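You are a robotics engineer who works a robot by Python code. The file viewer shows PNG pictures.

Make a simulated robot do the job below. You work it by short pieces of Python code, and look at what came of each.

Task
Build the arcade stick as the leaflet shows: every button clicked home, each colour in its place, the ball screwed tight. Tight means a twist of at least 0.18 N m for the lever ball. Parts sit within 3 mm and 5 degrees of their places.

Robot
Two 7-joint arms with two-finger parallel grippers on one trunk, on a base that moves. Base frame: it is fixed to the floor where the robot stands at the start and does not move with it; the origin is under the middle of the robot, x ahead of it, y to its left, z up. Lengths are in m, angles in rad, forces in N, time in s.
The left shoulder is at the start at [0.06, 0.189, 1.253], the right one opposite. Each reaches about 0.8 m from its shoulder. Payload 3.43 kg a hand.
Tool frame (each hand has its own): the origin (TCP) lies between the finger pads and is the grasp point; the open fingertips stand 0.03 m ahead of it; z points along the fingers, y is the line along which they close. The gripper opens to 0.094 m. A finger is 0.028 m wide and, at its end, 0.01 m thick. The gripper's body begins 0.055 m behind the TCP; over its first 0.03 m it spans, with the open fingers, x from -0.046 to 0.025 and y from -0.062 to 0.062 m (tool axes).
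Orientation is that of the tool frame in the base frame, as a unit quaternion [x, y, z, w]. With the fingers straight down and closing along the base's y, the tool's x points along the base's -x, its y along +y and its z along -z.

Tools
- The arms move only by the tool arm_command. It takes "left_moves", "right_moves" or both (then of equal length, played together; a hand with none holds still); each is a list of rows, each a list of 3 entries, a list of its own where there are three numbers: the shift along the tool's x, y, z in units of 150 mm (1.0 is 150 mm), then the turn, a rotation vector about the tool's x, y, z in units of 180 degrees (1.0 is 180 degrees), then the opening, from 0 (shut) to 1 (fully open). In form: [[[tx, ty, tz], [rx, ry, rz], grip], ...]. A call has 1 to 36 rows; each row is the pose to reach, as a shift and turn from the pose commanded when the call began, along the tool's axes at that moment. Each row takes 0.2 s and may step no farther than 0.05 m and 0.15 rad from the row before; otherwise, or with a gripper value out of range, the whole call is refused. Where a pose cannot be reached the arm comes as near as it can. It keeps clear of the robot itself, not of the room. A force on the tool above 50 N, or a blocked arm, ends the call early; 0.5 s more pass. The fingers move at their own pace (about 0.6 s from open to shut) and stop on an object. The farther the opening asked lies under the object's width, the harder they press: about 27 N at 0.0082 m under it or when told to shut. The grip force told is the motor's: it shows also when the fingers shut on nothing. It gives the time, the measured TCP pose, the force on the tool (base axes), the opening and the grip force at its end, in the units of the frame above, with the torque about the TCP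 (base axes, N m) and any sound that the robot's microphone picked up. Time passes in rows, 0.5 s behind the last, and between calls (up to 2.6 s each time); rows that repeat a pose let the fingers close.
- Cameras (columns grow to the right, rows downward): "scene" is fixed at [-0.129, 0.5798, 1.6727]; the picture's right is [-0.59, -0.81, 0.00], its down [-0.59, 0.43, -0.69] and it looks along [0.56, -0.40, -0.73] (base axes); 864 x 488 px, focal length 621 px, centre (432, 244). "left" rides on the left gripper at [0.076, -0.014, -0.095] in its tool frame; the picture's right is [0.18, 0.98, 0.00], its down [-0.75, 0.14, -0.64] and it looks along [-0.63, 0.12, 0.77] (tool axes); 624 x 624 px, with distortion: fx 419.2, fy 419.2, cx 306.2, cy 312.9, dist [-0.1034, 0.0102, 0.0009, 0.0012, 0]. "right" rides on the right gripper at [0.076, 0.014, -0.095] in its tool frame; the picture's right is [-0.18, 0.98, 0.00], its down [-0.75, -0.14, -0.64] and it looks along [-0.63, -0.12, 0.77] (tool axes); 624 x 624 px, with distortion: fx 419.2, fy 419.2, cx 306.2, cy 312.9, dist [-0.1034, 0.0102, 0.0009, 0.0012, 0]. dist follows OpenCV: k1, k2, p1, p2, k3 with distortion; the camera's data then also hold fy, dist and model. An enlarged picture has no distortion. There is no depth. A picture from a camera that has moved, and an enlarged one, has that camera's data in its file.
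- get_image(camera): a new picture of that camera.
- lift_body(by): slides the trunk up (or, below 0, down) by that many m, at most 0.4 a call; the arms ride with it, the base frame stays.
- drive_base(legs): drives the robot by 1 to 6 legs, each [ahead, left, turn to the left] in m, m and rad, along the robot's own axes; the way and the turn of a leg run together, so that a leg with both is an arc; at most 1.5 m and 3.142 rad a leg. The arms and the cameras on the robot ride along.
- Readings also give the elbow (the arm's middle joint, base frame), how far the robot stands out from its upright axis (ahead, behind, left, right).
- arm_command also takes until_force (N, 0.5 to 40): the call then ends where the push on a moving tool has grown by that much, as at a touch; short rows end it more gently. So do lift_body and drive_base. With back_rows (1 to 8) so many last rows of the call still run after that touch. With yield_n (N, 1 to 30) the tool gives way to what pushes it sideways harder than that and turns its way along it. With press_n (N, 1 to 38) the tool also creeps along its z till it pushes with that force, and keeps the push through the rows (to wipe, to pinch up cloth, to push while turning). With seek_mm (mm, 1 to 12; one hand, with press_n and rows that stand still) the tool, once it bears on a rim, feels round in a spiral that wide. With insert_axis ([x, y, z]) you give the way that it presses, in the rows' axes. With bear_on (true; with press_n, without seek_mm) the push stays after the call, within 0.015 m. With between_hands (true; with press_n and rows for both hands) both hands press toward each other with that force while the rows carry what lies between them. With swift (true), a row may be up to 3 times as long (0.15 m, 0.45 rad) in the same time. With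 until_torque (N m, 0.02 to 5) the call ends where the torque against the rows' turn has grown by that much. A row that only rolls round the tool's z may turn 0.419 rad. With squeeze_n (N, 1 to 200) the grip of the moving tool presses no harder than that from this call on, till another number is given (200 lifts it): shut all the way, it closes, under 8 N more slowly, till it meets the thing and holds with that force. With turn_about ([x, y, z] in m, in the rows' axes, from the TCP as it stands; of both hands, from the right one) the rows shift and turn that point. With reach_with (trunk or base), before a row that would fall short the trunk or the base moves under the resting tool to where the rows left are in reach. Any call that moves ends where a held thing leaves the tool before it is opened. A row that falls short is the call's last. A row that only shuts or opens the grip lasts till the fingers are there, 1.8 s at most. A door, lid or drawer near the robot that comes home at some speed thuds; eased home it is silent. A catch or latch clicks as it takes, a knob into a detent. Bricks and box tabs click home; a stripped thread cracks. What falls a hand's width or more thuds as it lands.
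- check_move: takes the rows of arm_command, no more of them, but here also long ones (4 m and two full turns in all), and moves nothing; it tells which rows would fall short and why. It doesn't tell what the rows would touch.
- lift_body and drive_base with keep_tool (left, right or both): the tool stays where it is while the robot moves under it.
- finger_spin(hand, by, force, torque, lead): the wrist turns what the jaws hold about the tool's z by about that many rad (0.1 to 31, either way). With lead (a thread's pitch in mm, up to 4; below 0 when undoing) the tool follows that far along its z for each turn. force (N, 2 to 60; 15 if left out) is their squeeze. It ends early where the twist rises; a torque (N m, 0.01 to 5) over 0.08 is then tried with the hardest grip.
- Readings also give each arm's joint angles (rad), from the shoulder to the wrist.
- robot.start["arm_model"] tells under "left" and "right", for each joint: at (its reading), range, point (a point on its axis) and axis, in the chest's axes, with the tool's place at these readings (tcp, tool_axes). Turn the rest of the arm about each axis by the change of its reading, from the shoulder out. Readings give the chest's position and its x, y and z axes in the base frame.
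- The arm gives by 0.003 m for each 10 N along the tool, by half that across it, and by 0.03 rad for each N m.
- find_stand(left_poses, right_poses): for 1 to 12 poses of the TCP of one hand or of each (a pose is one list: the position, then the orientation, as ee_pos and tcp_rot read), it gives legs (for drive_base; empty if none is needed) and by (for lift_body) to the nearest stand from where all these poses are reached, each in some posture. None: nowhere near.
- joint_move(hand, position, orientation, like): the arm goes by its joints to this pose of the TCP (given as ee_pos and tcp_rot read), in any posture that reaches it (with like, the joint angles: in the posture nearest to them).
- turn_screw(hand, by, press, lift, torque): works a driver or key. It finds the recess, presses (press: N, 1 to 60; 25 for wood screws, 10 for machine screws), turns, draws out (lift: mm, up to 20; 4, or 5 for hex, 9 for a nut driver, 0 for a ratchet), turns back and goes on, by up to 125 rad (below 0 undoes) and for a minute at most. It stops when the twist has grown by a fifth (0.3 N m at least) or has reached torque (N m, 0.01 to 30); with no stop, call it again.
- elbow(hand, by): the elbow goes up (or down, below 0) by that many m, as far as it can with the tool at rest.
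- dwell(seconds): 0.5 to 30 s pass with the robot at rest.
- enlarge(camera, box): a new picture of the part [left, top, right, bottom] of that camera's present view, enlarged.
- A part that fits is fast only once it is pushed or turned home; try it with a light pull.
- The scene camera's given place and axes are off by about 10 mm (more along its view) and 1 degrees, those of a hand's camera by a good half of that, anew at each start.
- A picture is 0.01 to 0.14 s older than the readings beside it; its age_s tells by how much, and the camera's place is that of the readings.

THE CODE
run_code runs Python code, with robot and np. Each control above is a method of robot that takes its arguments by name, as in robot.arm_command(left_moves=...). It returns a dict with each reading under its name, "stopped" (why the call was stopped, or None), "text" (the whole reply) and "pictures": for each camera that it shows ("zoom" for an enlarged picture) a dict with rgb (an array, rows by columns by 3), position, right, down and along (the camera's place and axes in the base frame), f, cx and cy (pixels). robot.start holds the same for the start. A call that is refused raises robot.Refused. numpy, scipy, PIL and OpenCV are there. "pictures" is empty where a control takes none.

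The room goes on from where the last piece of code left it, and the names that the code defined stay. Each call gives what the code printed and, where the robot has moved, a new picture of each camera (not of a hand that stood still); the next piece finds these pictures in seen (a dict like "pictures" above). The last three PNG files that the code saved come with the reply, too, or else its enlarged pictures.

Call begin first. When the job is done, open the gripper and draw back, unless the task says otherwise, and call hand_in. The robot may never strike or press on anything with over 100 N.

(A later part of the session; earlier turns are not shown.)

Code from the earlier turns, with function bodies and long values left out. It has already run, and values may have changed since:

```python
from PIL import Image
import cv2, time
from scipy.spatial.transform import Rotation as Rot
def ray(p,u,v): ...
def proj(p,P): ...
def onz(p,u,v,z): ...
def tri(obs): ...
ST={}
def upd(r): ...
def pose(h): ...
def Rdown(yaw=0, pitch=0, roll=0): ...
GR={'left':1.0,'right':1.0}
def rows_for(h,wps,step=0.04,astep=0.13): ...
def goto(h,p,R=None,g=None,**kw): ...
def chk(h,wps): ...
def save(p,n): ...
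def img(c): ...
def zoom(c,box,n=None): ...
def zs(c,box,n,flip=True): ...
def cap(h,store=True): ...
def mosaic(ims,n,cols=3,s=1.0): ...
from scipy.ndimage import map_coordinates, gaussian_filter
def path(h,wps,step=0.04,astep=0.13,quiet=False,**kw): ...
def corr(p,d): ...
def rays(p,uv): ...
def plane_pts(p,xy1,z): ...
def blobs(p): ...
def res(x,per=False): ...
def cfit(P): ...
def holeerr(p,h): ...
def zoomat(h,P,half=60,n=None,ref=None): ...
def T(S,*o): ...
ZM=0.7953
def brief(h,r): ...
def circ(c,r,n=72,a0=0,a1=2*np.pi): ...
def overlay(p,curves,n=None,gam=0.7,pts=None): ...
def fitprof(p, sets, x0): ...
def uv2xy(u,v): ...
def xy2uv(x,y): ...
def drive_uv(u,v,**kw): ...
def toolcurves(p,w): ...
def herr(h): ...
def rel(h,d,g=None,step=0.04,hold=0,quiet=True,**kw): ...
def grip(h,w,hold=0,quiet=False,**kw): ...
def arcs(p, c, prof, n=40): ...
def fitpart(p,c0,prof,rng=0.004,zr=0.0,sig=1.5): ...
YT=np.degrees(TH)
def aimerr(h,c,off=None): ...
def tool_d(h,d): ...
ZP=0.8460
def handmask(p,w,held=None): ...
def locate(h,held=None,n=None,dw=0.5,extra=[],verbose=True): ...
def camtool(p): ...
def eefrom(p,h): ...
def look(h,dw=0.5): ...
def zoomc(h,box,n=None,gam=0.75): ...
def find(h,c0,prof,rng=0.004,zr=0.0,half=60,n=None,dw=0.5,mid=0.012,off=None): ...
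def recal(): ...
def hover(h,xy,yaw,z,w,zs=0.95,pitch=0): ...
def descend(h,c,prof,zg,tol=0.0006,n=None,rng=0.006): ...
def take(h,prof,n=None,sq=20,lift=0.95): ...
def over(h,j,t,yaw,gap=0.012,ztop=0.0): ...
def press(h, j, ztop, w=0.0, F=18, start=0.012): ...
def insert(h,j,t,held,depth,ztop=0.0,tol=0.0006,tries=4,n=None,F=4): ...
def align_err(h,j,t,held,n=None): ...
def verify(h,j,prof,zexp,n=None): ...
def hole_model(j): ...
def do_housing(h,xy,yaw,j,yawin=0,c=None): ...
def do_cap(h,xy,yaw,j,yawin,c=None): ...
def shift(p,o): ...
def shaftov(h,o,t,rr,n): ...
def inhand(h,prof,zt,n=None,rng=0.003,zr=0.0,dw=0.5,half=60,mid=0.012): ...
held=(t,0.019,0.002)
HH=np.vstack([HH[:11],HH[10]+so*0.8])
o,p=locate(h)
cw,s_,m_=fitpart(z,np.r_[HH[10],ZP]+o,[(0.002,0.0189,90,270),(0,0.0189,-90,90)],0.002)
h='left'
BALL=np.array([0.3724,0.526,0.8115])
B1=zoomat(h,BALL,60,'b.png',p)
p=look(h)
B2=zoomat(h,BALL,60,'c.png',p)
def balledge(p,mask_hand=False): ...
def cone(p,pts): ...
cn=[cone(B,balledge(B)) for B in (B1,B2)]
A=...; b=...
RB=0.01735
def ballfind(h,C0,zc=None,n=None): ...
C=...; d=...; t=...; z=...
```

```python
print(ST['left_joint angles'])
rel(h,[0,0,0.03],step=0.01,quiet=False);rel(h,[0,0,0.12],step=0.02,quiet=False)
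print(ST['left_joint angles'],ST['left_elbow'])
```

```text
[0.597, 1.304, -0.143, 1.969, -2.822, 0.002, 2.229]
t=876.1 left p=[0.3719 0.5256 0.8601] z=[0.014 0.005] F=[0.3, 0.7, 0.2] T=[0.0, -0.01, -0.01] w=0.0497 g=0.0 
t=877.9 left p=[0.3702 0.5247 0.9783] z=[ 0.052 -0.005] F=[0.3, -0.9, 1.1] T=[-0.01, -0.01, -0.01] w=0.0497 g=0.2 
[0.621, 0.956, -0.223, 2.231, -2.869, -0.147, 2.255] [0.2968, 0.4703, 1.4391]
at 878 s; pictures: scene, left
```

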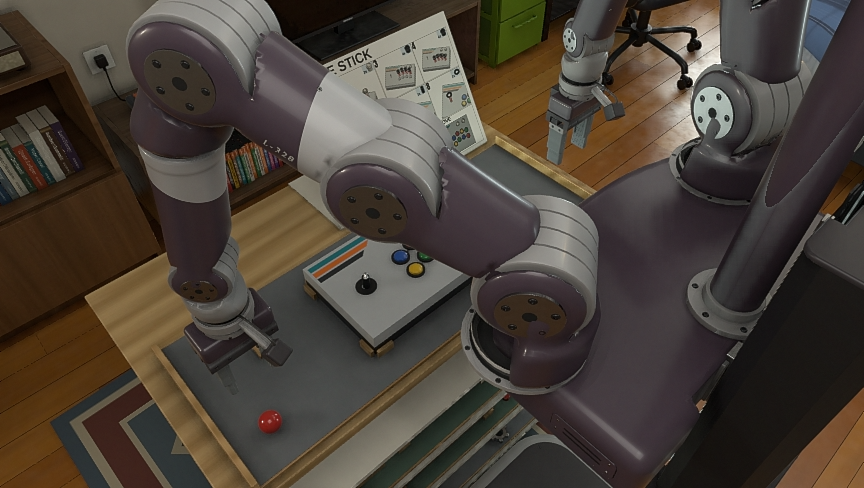

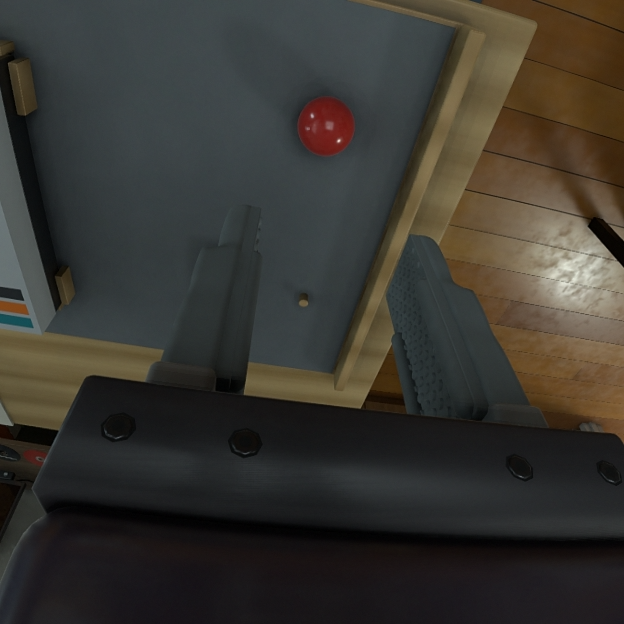

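```python
r=upd(robot.joint_move(hand='left',position=[0.39,0.52,1.02],orientation=Rdown(YT).as_quat().tolist(),like=[0.6,0.6,0.15,1.8,0.0,0.6,-0.6]));brief(h,r);print(ST['left_joint angles'])
```

```text
Traceback (most recent call last):
  File "code83", line 2, in <module>
    r=upd(robot.joint_move(hand='left',position=[0.39,0.52,1.02],orientation=Rdown(YT).as_quat().tolist(),like=[0.6,0.6,0.15,1.8,0.0,0.6,-0.6]));brief(h,r);print(ST['left_joint angles'])
          ~~~~~~~~~~~~~~~~^^^^^^^^^^^^^^^^^^^^^^^^^^^^^^^^^^^^^^^^^^^^^^^^^^^^^^^^^^^^^^^^^^^^^^^^^^^^^^^^^^^^^^^^^^^^^^^^^^^^^^^^^^^^^^^^^^^^^
Refused: it found no way there; nothing moved
at 878 s; pictures: scene
```

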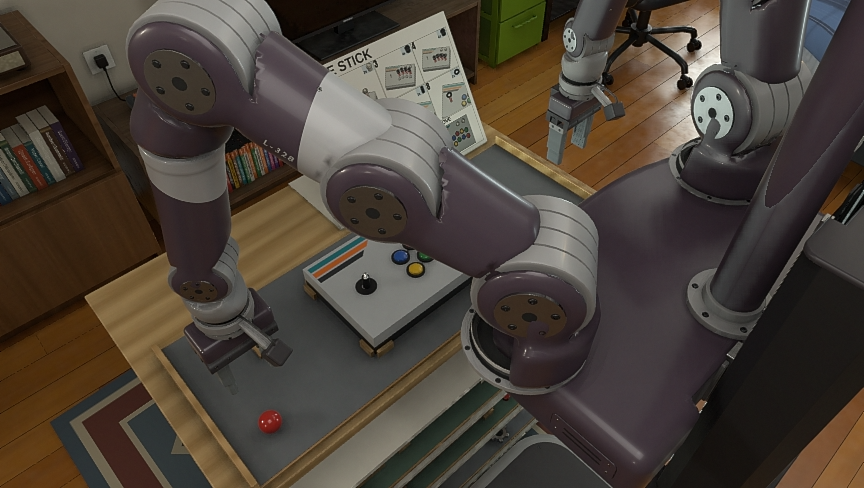

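```python
rel(h,[-0.02,-0.02,0.07],step=0.02,quiet=False);print(ST['left_joint angles'])
for pos,like in [([0.35,0.505,1.05],[0.62,0.75,-0.2,2.3,0,0.3,-0.62]),([0.36,0.45,1.08],[0.5,0.5,0.0,2.2,0,0.4,-0.5]),([0.45,0.36,1.09],[0.407,0.641,0.096,1.67,0.0,0.733,-0.407])]:
    try:
        r=upd(robot.joint_move(hand='left',position=pos,orientation=Rdown(YT).as_quat().tolist(),like=like));brief(h,r);print(ST['left_joint angles'])
        if abs(ST['left_joint angles'][4])<0.5: break
    except robot.Refused as e: print(pos,e)
```

```text
t=878.4 left p=[0.3699 0.5251 0.9779] z=[ 0.048 -0.008] F=[-0.3, -0.4, -0.1] T=[0.02, 0.02, 0.04] w=0.0497 g=0.1 
   >> left hand out of reach, approached as far as the arm can: row 1 (row 1: joint 5 at its end (1 is at the shoulder); short by 0.019 m and 0.052 rad)
[0.623, 0.958, -0.223, 2.229, -2.869, -0.148, 2.253]
t=882.2 left p=[0.3508 0.5052 1.0501] z=[-0.004  0.004] F=[1.0, 0.4, -0.3] T=[0.04, 0.0, 0.02] w=0.0497 g=0.1 
[0.592, 0.703, -0.215, 2.344, -0.014, 0.307, -0.578]
at 882 s; pictures: scene, left
```

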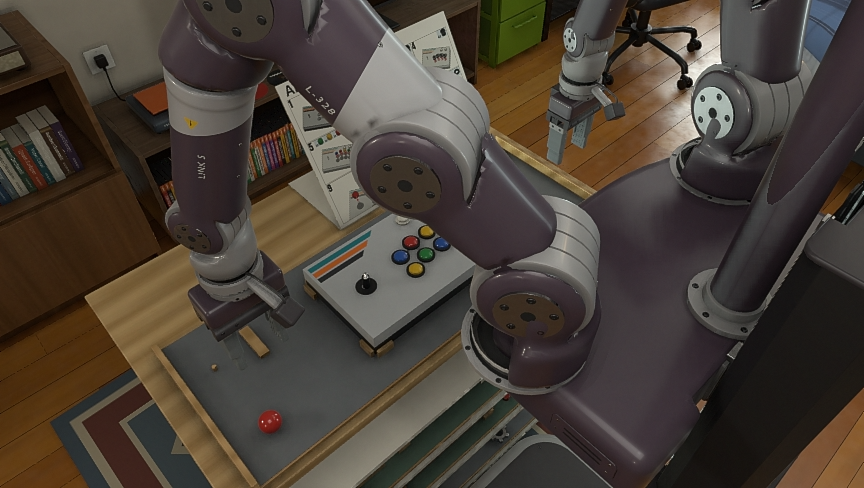

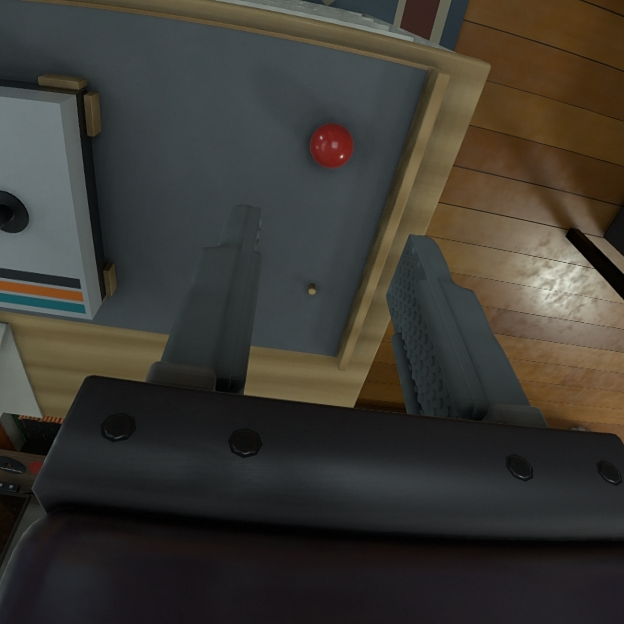

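```python
r=upd(robot.elbow(hand='left',by=-0.04));brief(h,r);print(ST['left_joint angles'],ST['left_elbow'])
path(h,[([0.3727,0.5257,0.95],Rdown(YT)),([0.3727,0.5257,0.875],None)]);print(ST['left_joint angles'])
C,t,ts,z=ballfind(h,C,0.8097)
d=z['ee'][1].apply([t[0],t[1],0]); rel(h,[d[0],d[1],0.848-pose(h)[0][2]],quiet=False);print(ST['left_joint angles'])
C,t,ts,z=ballfind(h,C,0.8097)
d=z['ee'][1].apply([t[0],t[1],0]); rel(h,[d[0],d[1],0.830-(pose(h)[0][2]+z['ee'][0][2])/2],step=0.004,until_force=4,quiet=False)
for k in range(5):
    C,t,ts,z=ballfind(h,C,0.8097,'a.png')
    tm=(t+ts)/2
    if np.hypot(tm[0],tm[1])<0.0004 or k==4: break
    d=z['ee'][1].apply([tm[0],tm[1],0]); rel(h,[d[0]*0.8,d[1]*0.8,0])
print(pose(h)[1].apply([0,0,1]),z['ee'][1].apply([0,0,1]),ST['left_joint angles'])
```

```text
t=884.1 left p=[0.3506 0.5056 1.05  ] z=[-0.004  0.004] F=[0.0, 0.2, 0.5] T=[-0.02, 0.03, 0.0] w=0.0497 g=0.2 
[0.593, 0.66, -0.478, 2.447, -0.009, 0.513, -0.585] [0.224, 0.4022, 1.4722]
t=885.6 left p=[0.3721 0.5248 0.8755] z=[ 0.002 -0.006] F=[-0.7, 0.4, 0.4] T=[0.0, -0.02, 0.0] w=0.0497 g=0.1 
[0.6, 1.143, -0.304, 2.182, 0.035, 0.12, -0.634]
 ball [0.3715 0.525  0.8097] tool mm [ 0.19  0.79 64.84] by size [ 0.14  0.81 64.96] inl 0.99 z cam/read 0.8745 0.8753
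t=886.9 left p=[0.3739 0.5258 0.8484] z=[ 0.002 -0.006] F=[-0.3, -0.2, -0.2] T=[0.0, 0.02, 0.0] w=0.0497 g=0.0 
[0.602, 1.216, -0.283, 2.126, 0.051, 0.08, -0.651]
 ball [0.3715 0.5248 0.8097] tool mm [ 0.18 -0.14 37.13] by size [-0.2  -0.03 37.79] inl 0.88 z cam/read 0.8468 0.848
t=888.7 left p=[0.3728 0.5262 0.8298] z=[ 0.002 -0.006] F=[0.2, 0.6, 0.4] T=[0.01, 0.02, 0.01] w=0.0497 g=0.1 
 ball [0.3712 0.5253 0.8097] tool mm [ 0.26 -0.01 18.7 ] by size [-0.66  0.27 20.1 ] inl 0.66 z cam/read 0.8284 0.8295
[ 0.0023 -0.0059 -1.    ] [ 0.003  -0.0009 -1.    ] [0.6, 1.265, -0.267, 2.091, 0.07, 0.052, -0.668]
at 889 s; pictures: scene, left, a.png
```

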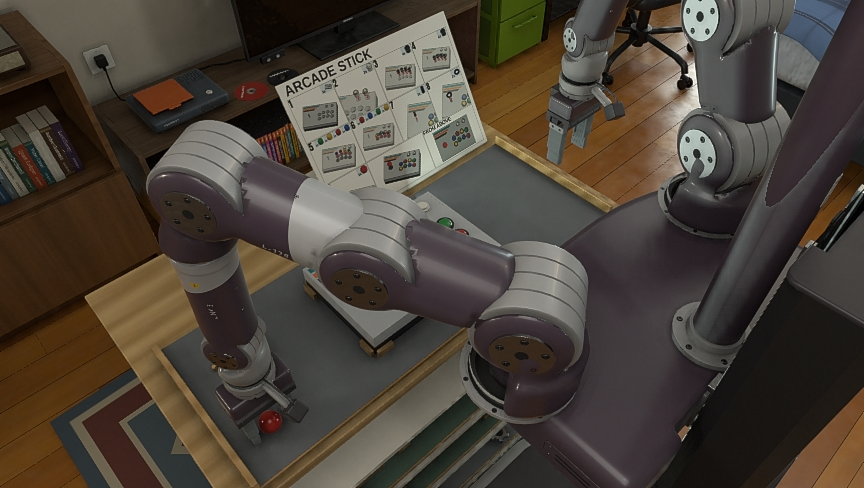

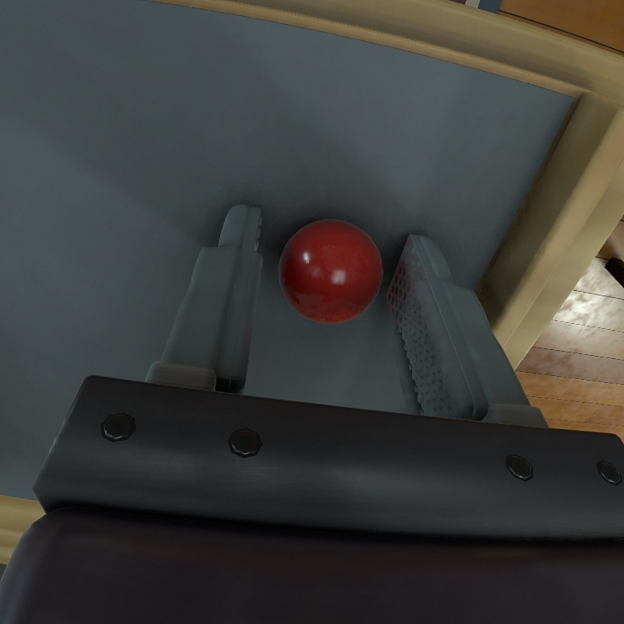

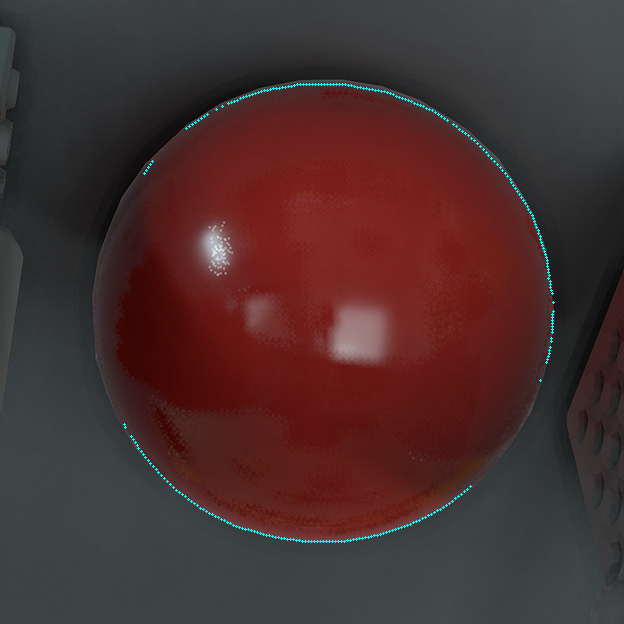

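```python
grip(h,0.0,squeeze_n=20,hold=2)
rel(h,[0,0,0.02],step=0.005);rel(h,[0,0,0.11],step=0.025,quiet=False)
P,R=pose(h)
C,t,ts,z=ballfind(h,P+R.apply([0,0,0.0193]),None,'a.png')
goto(h,[0.46,0.30,1.08],Rdown(YT),step=0.025);print(ST['left_joint angles'])
for pp,yaw,pit in [([0.42,0.05,1.03],75,65),([0.42,0.08,1.02],70,60),([0.40,0.08,1.02],60,55)]:
    chk('right',[(pp,Rdown(yaw,pit))])
```

```text
t=890.8 left p=[0.3732 0.5258 0.8298] z=[-0.002 -0.004] F=[-0.7, 0.3, 0.6] T=[-0.04, -0.01, 0.0] w=0.0335 g=16.3 
t=893.2 left p=[0.3717 0.5245 0.9605] z=[-0.002 -0.004] F=[-0.8, -0.2, -0.2] T=[-0.03, -0.01, 0.01] w=0.0335 g=16.2 
 ball [0.3711 0.5246 0.9415] tool mm [ 0.11 -0.13 19.52] by size [ 0.11 -0.13 19.52] inl 0.42 z cam/read 0.961 0.9603
t=896.9 left p=[0.4595 0.3003 1.0799] z=[0.004 0.   ] F=[0.4, -0.4, -1.4] T=[0.06, 0.05, 0.01] w=0.0335 g=15.6 
[-0.094, 0.599, -0.356, 2.227, -0.002, 0.667, 0.099]
right hand would fall short: row 12, 13 (row 12: joint 6 at its end (1 is at the shoulder); short by 0.017 m and 0.122 rad; another posture of the arm reaches the last pose; with reach_with the robot looks for a place from which the rows are in reach)
every row is in reach
every row is in reach
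at 897 s; pictures: scene, left, a.png
```

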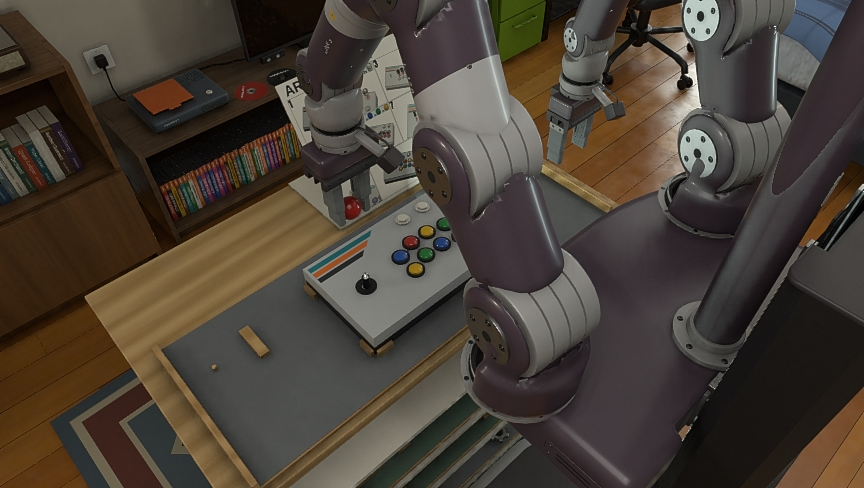

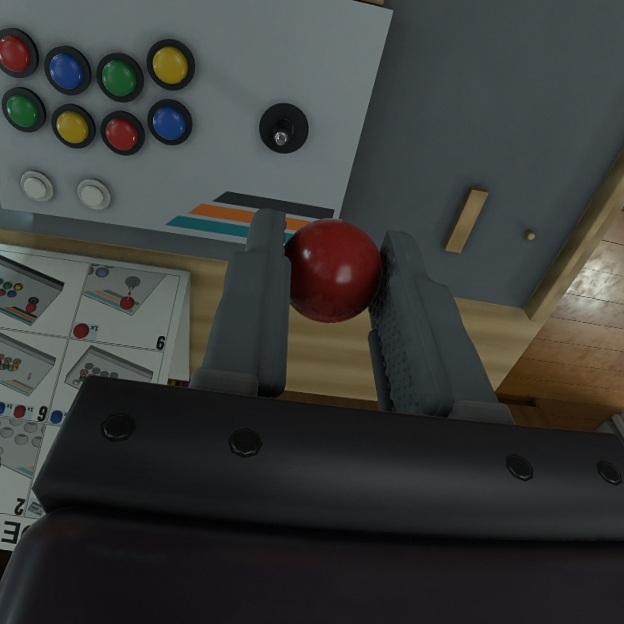

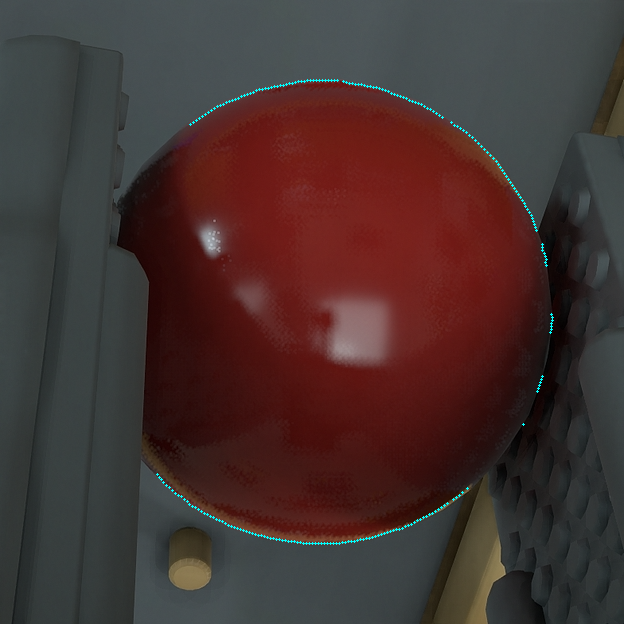

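```python
goto('right',[0.42,0.08,1.0],Rdown(70,62),1.0)
p=look('right');P,R=pose('left');Cb=P+R.apply([0,0,0.0195])
z=zoomat('right',Cb,52,None,p)
overlay(z,[circ(Cb-[0,0,0.0144],0.0097,40)],'a.png',gam=0.6)
print(ST['right_joint angles'])
```

```text
t=899.6 right p=[0.4211 0.0697 0.9984] z=[0.323 0.787] F=[-0.4, 1.1, -0.7] T=[-0.02, -0.02, -0.01] w=0.0936 g=0.0 
   >> right hand out of reach, approached as far as the arm can: row 12 (row 12: joint 2, 6 at its end (1 is at the shoulder); short by 0.012 m and 0.087 rad)
[0.166, -0.169, 1.468, 1.665, 1.78, 0.974, -2.901]
at 900 s; pictures: scene, right, a.png
```

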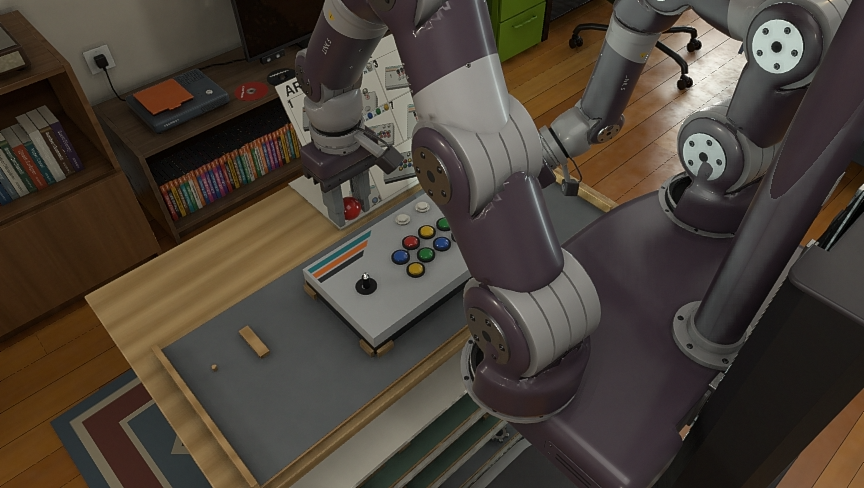

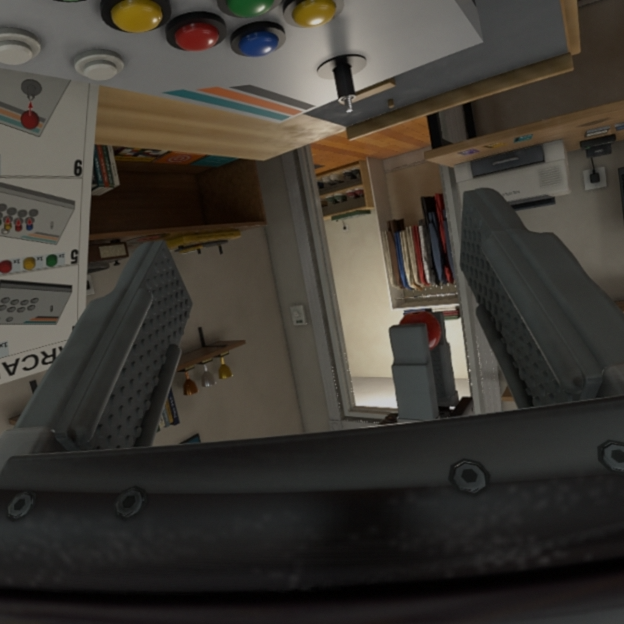

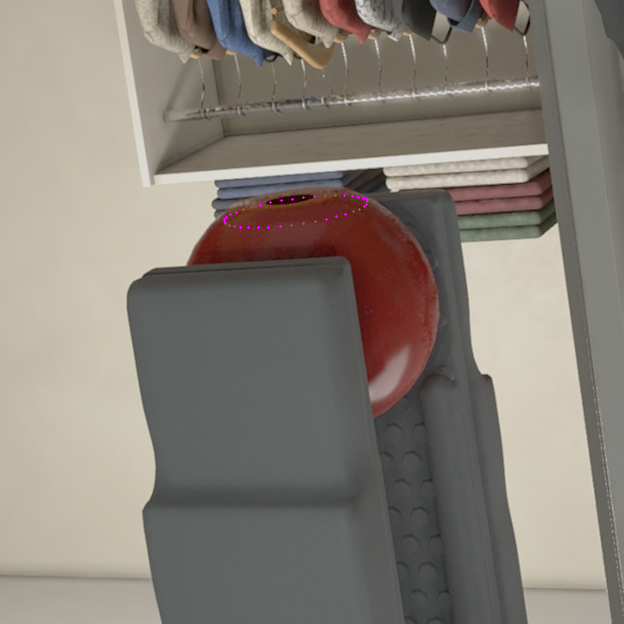

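```python
goto('right',[0.45,-0.15,0.98],Rdown(YT),0.6);print(ST['right_joint angles'])
P,R=pose(h)
C,tb,ts,z=ballfind(h,P+R.apply([0,0,0.0193]))
t=np.array([tb[0]*0.5,tb[1]*0.5,0.0193+0.0148]);held=(t,0.018,0.033)
over(h,10,t,YT,gap=0.008,ztop=0.0352)
for k in range(4):
    d=align_err(h,10,t,held)
    if np.hypot(*d[:2])<0.0004 or k==3: break
    rel(h,[d[0]*0.75,d[1]*0.75,0])
P,R=pose(h);C,tb,ts,z=ballfind(h,P+R.apply([0,0,0.0193]));print(R.apply([0,0,1]),z['ee'][1].apply([0,0,1]),ST['left_joint angles'])
o,p=locate(h,held);z=shaftov(h,o,t,0.0097,'a.png')
```

```text
t=904.4 right p=[ 0.4501 -0.1494  0.9792] z=[-0.     0.006] F=[-0.9, 0.1, 0.2] T=[-0.01, -0.03, 0.03] w=0.0558 g=0.1 
[0.328, 0.703, -0.143, 2.321, 0.019, 0.262, -0.342]
 ball [0.4606 0.3007 1.06  ] tool mm [-0.41  0.23 19.95] by size [-0.41  0.23 19.95] inl 0.33 z cam/read 1.0799 1.0792
t=906.4 left p=[0.4783 0.2821 0.94  ] z=[ 0.002 -0.002] F=[0.6, -0.4, -0.1] T=[-0.02, 0.0, 0.0] w=0.0335 g=16.6 
 hole - part mm [  0.8   -3.12 -44.92] off [ 0.8 -0.2 -1.4]
 hole - part mm [  0.29  -0.56 -44.7 ] off [ 0.4  0.1 -0.8]
 hole - part mm [ -0.22   0.42 -44.93] off [ 1.1  0.1 -1. ]
 hole - part mm [ -0.17   0.47 -44.98] off [ 1.   0.2 -1.1]
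 ball [0.4811 0.2792 0.9033] tool mm [-0.82 -0.07 20.67] by size [-0.82 -0.07 20.67] inl 0.28 z cam/read 0.924 0.925
[ 0.0021 -0.0019 -1.    ] [ 0.004  -0.0002 -1.    ] [-0.148, 0.981, -0.216, 2.086, 0.009, 0.286, 0.136]
 panel off mm [ 1.03  0.21 -1.07] rot [-0.0001 -0.004   0.0024] n 225 / 225 mad px 0.2
at 911 s; pictures: scene, right, left, a.png
```

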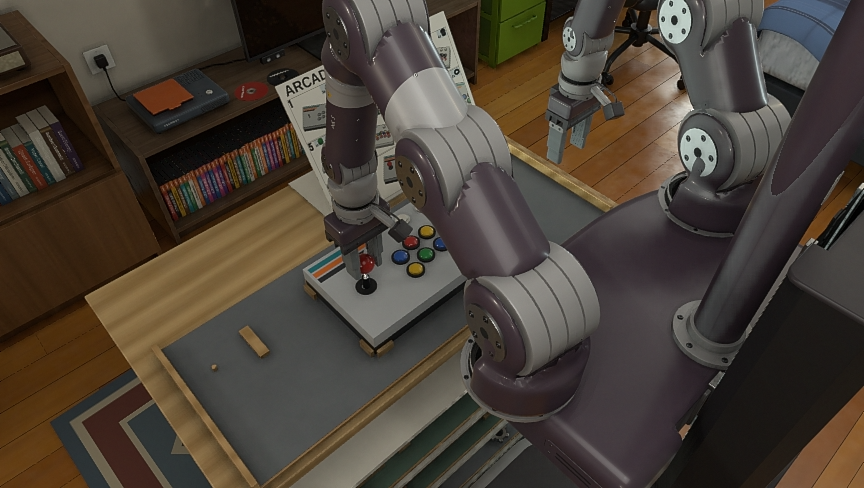

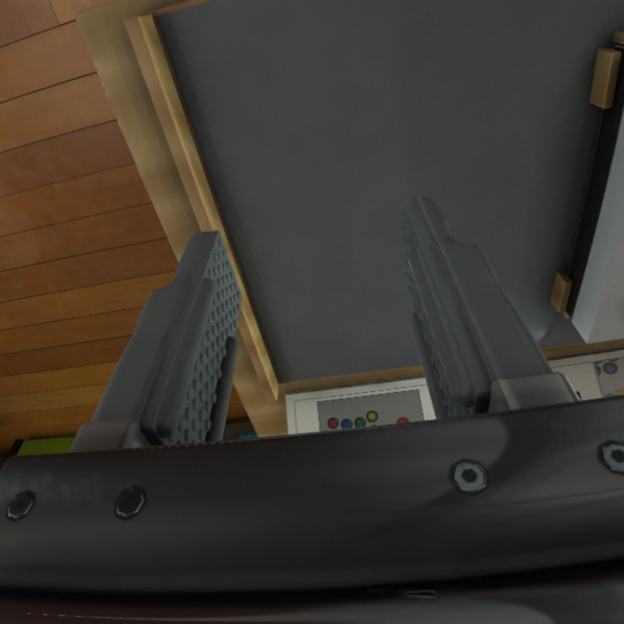

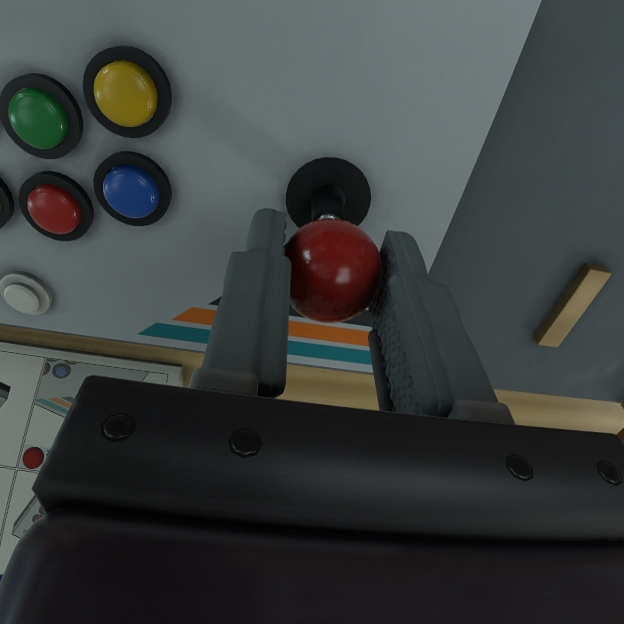

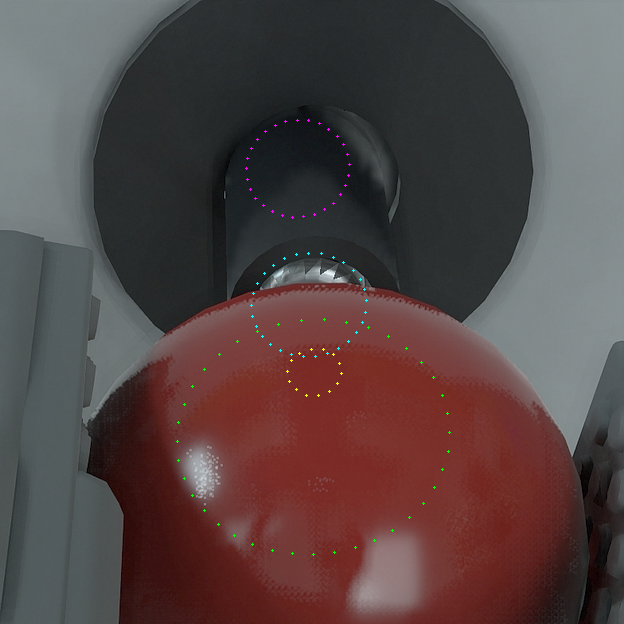

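```python
rel(h,[0.0001,0.0006,-0.006],step=0.003)
for k in range(4):
    d=align_err(h,10,t,held)
    e=d[:2]+[0.0002,0.0002]
    if np.hypot(*e)<0.0004 or k==3: break
    rel(h,[e[0]*0.75,e[1]*0.75,0])
r=rel(h,[0,0,-0.014],step=0.0007,until_force=4,quiet=False)
d=align_err(h,10,t,held);print(ST['left_ft_force'])
```

```text
hole - part mm [  0.17  -0.   -38.71] off [ 1.3  0.2 -1. ]
 hole - part mm [  0.16   0.   -38.67] off [ 1.4  0.2 -1. ]
 hole - part mm [ -0.07  -0.21 -38.27] off [ 1.2  0.2 -1. ]
t=917.2 left p=[0.4805 0.2789 0.9112] z=[0.002 0.   ] F=[-1.1, -1.3, -1.5] T=[-0.05, -0.03, 0.0] w=0.0335 g=15.8 STOP:stopped in row 11 (left hand): the force on the tool changed by as much as was asked; the commanded pose now lies on the row's line, as far along as t
 hole - part mm [  0.1   -0.12 -30.99] off [ 0.4 -0.3 -0.7]
[-1.4, -1.2, -1.7]
at 918 s; pictures: scene, left
```

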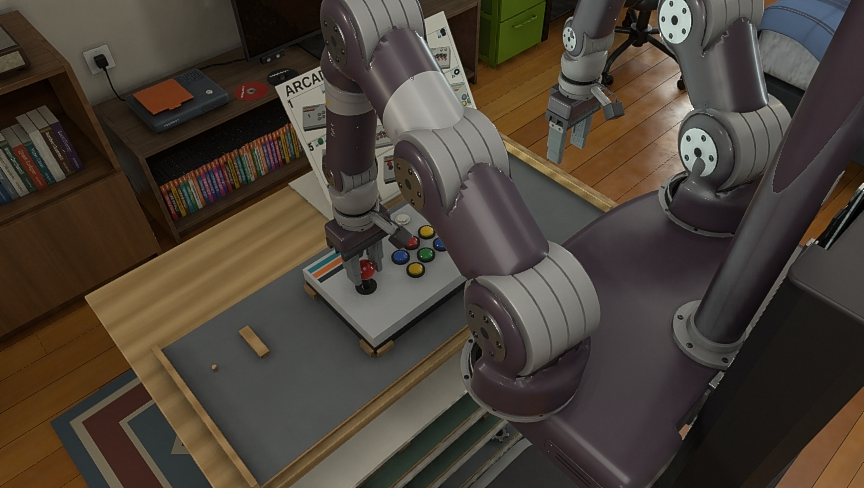

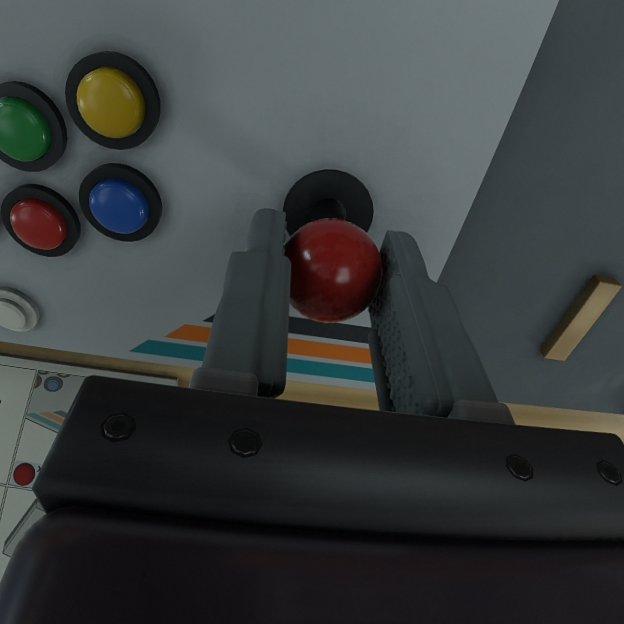

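```python
def twist(h,ang,step=0.13,lead=0.001,**kw):
    n=max(1,int(np.ceil(abs(ang)/step)))
    rows=[[[0,0,lead*ang*i/n/(2*np.pi)/0.15],[0,0,ang*i/n/np.pi],float(GR[h])] for i in range(1,n+1)]
    R0=pose(h)[1]
    r=upd(robot.arm_command(**{h+'_moves':rows},**kw)); brief(h,r)
    print('  turned',(R0.inv()*pose(h)[1]).as_rotvec()[2].round(3),[l for l in r['text'].split('\n') if 'allow' in l]); return r
r=twist(h,2.6,until_torque=0.12)
upd(robot.dwell(seconds=0.5));print(ST['left_ft_force'],ST['left_wrist_torque'])
```

```text
t=922.2 left p=[0.4802 0.2787 0.9108] z=[-0.001  0.002] F=[-2.4, -1.2, -2.7] T=[-0.05, -0.03, 0.01] w=0.0335 g=15.4 
  turned 2.601 ["left joints allow a turn about the tool's z of: [0.524, -5.411]"]
[-1.2, -0.6, -2.4] [-0.04, -0.04, 0.0]
at 923 s; pictures: scene, left
```

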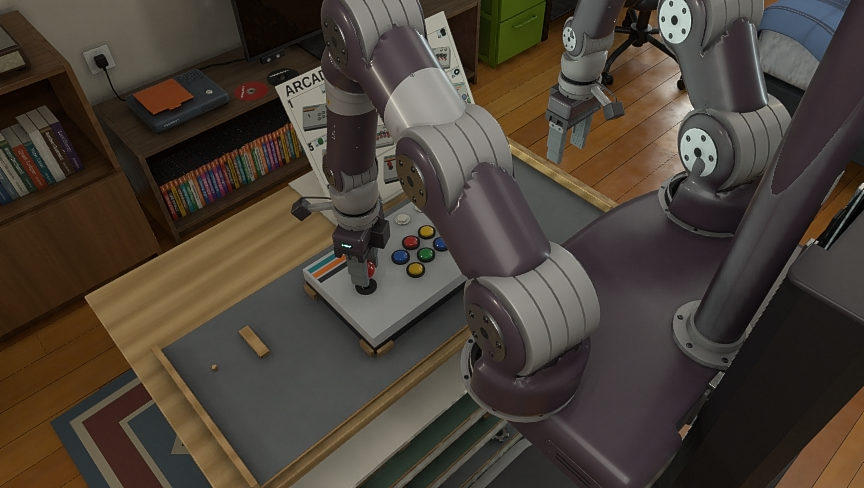

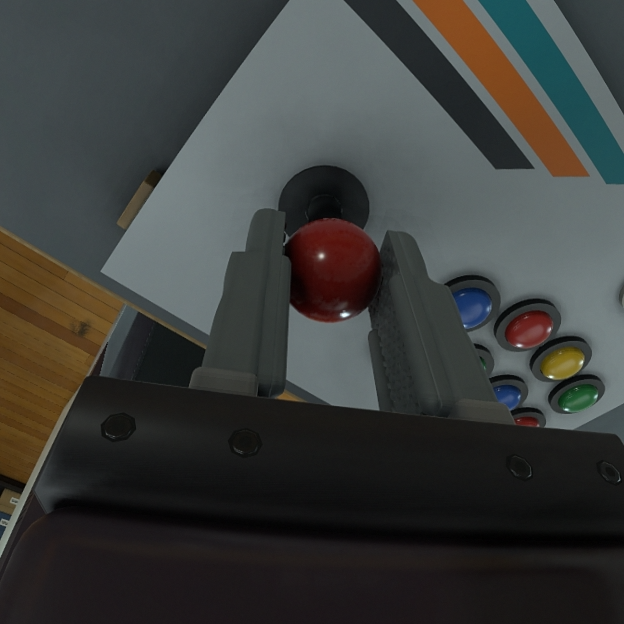

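```python
r=upd(robot.finger_spin(hand='left',by=20,force=12,torque=0.07,lead=1.0));brief(h,r);print(r['text'][-700:])
GR[h]=ST['left_width']/0.094
```

```text
t=990.9 left p=[0.479  0.2788 0.9078] z=[-0.014 -0.003] F=[1.4, 0.4, -0.4] T=[0.0, -0.01, 0.02] w=0.0518 g=0.1 
   >> fingers rolled: 19.024 | strokes: 7
628, 0.012, 0.356, -2.655]
left_elbow: [0.3581, 0.2862, 1.3506]
right_ee_pos: [0.4501, -0.1503, 0.9798]
right_tcp_rot: [-0.047, 0.999, 0.003, 0.0]
right_ft_force: [-0.5, -0.4, 0.3]
right_mean force: [0.16, 0.15, -0.29]
right_wrist_torque: [0.05, 0.0, 0.0]
right_width: 0.0558
right_grip_force: 0.0
right_joint angles: [0.328, 0.7, -0.143, 2.325, 0.019, 0.26, -0.342]
right_elbow: [0.3481, -0.1279, 1.4342]
trunk travel left (down, up): [-0.769, 0.221]
robot x, y, heading: [0.0536, 0.1039, 0.1]
stands out: [0.531, 0.258, 0.263, 0.34]
chest position: [0.0619, 0.1029, 1.2003]
chest axes: [[0.9951, 0.0985, -0.0018], [-0.0985, 0.9951, 0.0005], [0.0018, -0.0003, 1.0]]
fingers rolled: 19.024
strokes: 7
at 991 s; pictures: scene, left
```

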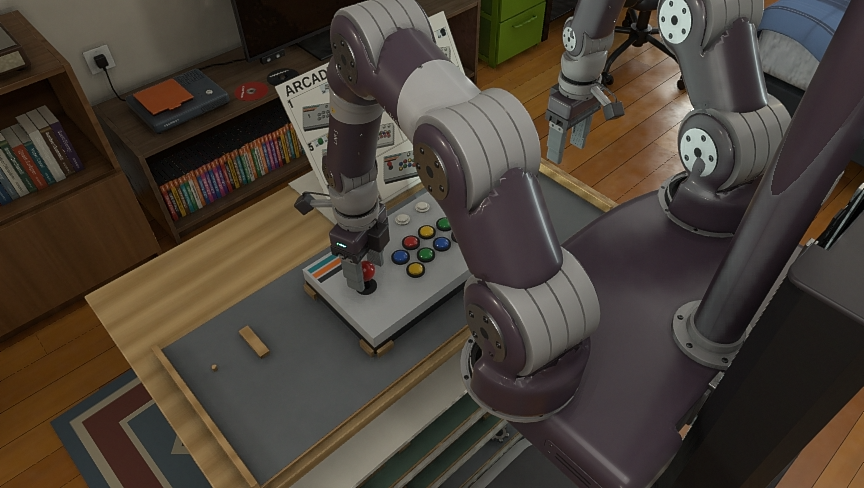

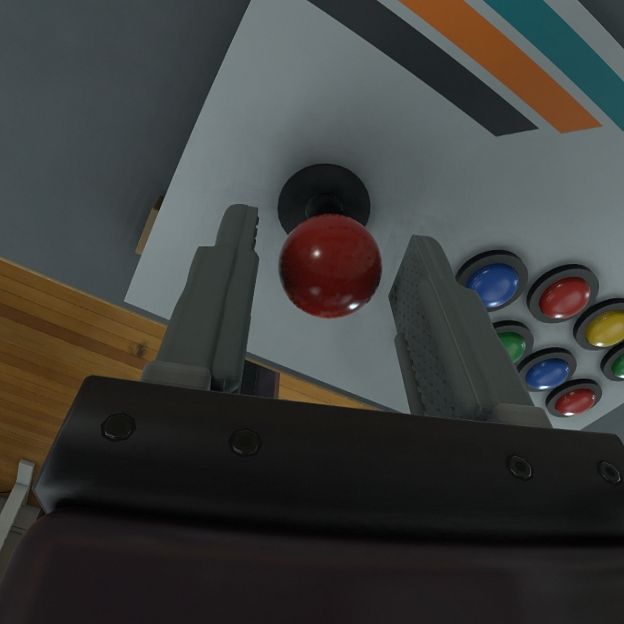

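```python
print(r['stopped'])
goto(h,[0.4803,0.2792,0.908],Rdown(YT-70),0.052/0.094)
goto(h,[0.4803,0.2792,0.908],Rdown(YT))
def ballstate(h):
    o,p=locate(h,(np.array([0,0,0.036]),0.019,0.036),verbose=False); P,R=p['ee']
    C,tb,ts,z=ballfind(h,np.r_[HH[10],ZP+0.042]+o)
    ax=C-z['position'];ax/=np.linalg.norm(ax); S=np.r_[HH[10],ZP]+o
    k=((S-z['position'])[:2]@ax[:2])/(ax[:2]@ax[:2]); Q=z['position']+k*ax
    d=S-(P+R.apply([0,0,0.02])); d[2]=0
    print(' centre above panel mm: by size',round((C[2]-S[2])*1000,1),'on axis',round((Q[2]-S[2])*1000,1),'side',((Q-S)[:2]*1000).round(2),'| shaft - tool',(d*1000).round(2))
    return d
d=ballstate(h)
```

```text
None
t=993.8 left p=[0.48   0.2794 0.9075] z=[ 0.002 -0.001] F=[0.4, 0.1, -0.5] T=[0.01, -0.02, 0.01] w=0.0518 g=0.1 
t=996.2 left p=[0.481  0.2801 0.9101] z=[0.004 0.004] F=[0.9, -0.1, 0.3] T=[0.02, 0.01, 0.02] w=0.0518 g=0.0 
 ball [0.4798 0.2783 0.8868] tool mm [ 0.63 -0.23 21.33] by size [ 0.63 -0.23 21.33] inl 0.41 z cam/read 0.9081 0.9101
 centre above panel mm: by size 42.0 on axis 41.5 side [ 0.05 -0.13] | shaft - tool [-0.37  0.03  0.  ]
at 997 s; pictures: scene, left, 1491_zoom.png
```

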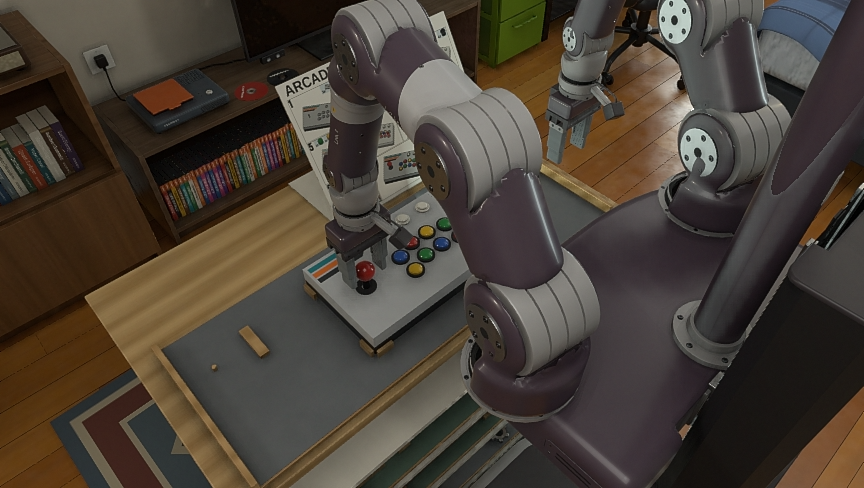

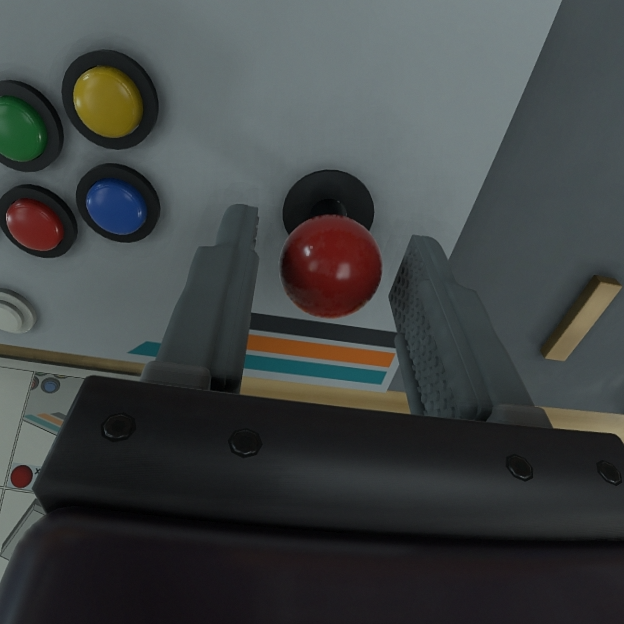

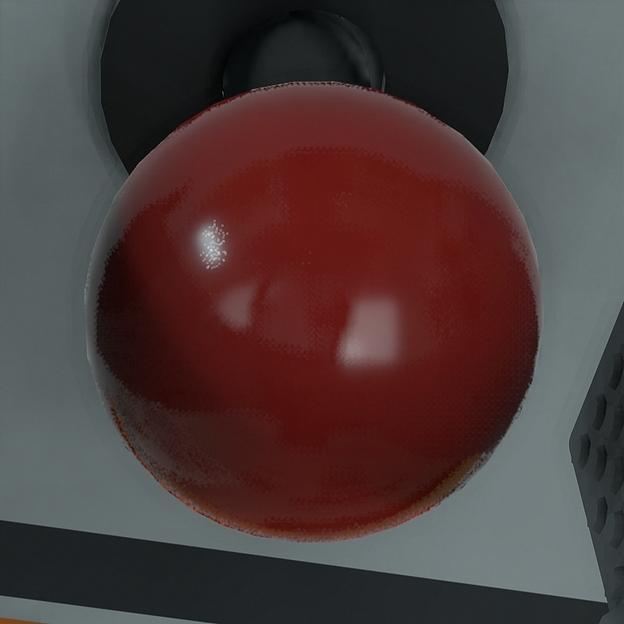

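```python
rel(h,[d[0],d[1],-0.002])
d=ballstate(h)
grip(h,0.0,squeeze_n=30,hold=2)
r=twist(h,2.8,step=0.08,until_torque=0.1)
upd(robot.dwell(seconds=0.5));print(ST['left_ft_force'],ST['left_wrist_torque'])
```

```text
ball [0.48   0.279  0.8869] tool mm [-0.88  0.73 20.1 ] by size [-0.88  0.73 20.1 ] inl 0.41 z cam/read 0.907 0.907
 centre above panel mm: by size 40.9 on axis 41.8 side [ 0.03 -0.08] | shaft - tool [0.2  0.65 0.  ]
t=999.7 left p=[0.4793 0.2795 0.9071] z=[0.002 0.006] F=[-0.2, 1.3, 0.1] T=[0.04, -0.01, 0.07] w=0.0326 g=27.4 
t=1007.9 left p=[0.479  0.2798 0.9072] z=[ 0.    -0.002] F=[-3.3, 0.6, -0.3] T=[-0.02, -0.04, 0.05] w=0.0326 g=27.0 
  turned 2.8 ["left joints allow a turn about the tool's z of: [0.349, -5.585]"]
[-3.5, 1.4, 0.1] [-0.02, 0.01, 0.01]
at 1008 s; pictures: scene, left, 1498_zoom.png
```

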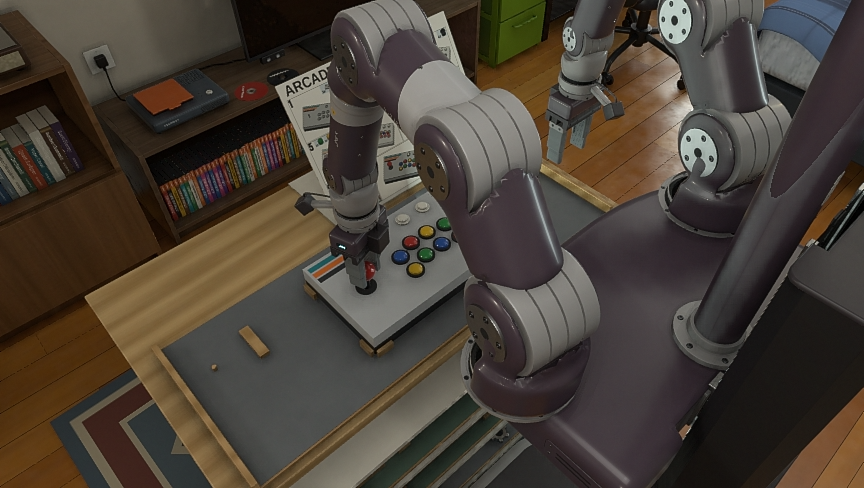

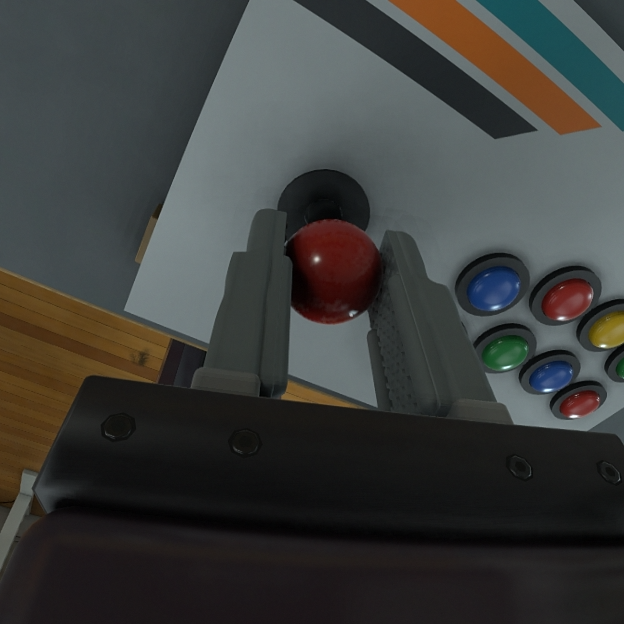

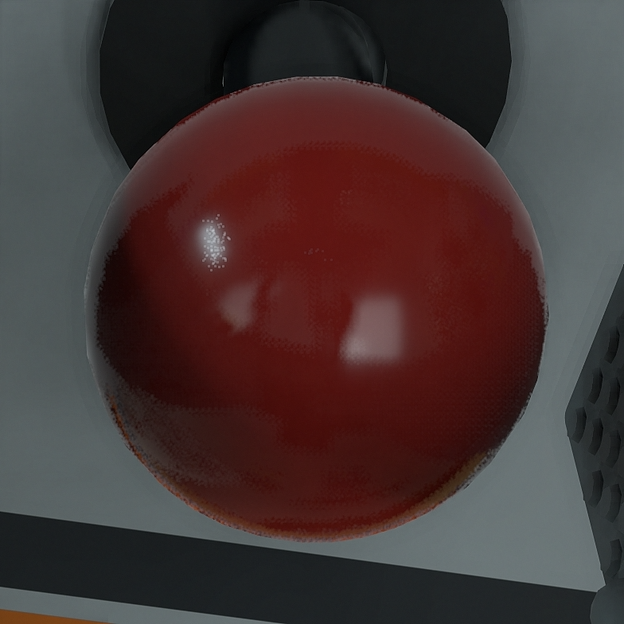

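```python
def restroke():
    grip(h,0.05,hold=1,quiet=True)
    R=pose(h)[1]; back=(R.inv()*Rdown(YT)).as_rotvec()[2]
    if back>0: back-=2*np.pi
    if abs(back)>1.5: path(h,[([0.4800,0.2795,0.907],R*Rot.from_rotvec([0,0,back/2]))],quiet=True)
    path(h,[([0.4800,0.2795,0.907],Rdown(YT))],quiet=True)
    for k in range(3):
        d=ballstate(h)
        if np.hypot(*d[:2])<0.0006 or k==2: break
        rel(h,[d[0]*0.75,d[1]*0.75,0])
    grip(h,0.0,squeeze_n=30,hold=2)
for s in range(3):
    restroke()
    r=twist(h,2.8,step=0.08,until_torque=0.1)
    if r['stopped']: break
upd(robot.dwell(seconds=0.5));print(ST['left_ft_force'],ST['left_wrist_torque']);print(r['stopped'])
```

```text
ball [0.4803 0.2791 0.8859] tool mm [ 0.39 -0.78 20.5 ] by size [ 0.39 -0.78 20.5 ] inl 0.39 z cam/read 0.9064 0.9077
 centre above panel mm: by size 41.8 on axis 41.1 side [ 0.08 -0.2 ] | shaft - tool [ 0.06 -0.45  0.  ]
t=1016.5 left p=[0.48   0.2795 0.9075] z=[0.002 0.002] F=[-0.7, -0.5, -0.1] T=[-0.02, -0.01, -0.01] w=0.0329 g=27.2 
t=1017.4 left p=[0.48   0.2795 0.9074] z=[-0.     0.002] F=[-1.6, -0.6, 1.8] T=[-0.01, -0.02, -0.04] w=0.0329 g=27.5 STOP:stopped in row 3 (left hand): the torque grew by the amount asked; the commanded pose is now the measured one
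  turned 0.066 ["left joints allow a turn about the tool's z of: [2.967, -2.793]"]
[-0.4, -0.7, 1.4] [-0.04, 0.01, -0.03]
stopped in row 3 (left hand): the torque grew by the amount asked; the commanded pose is now the measured one
at 1018 s; pictures: scene, left, 1510_zoom.png
```

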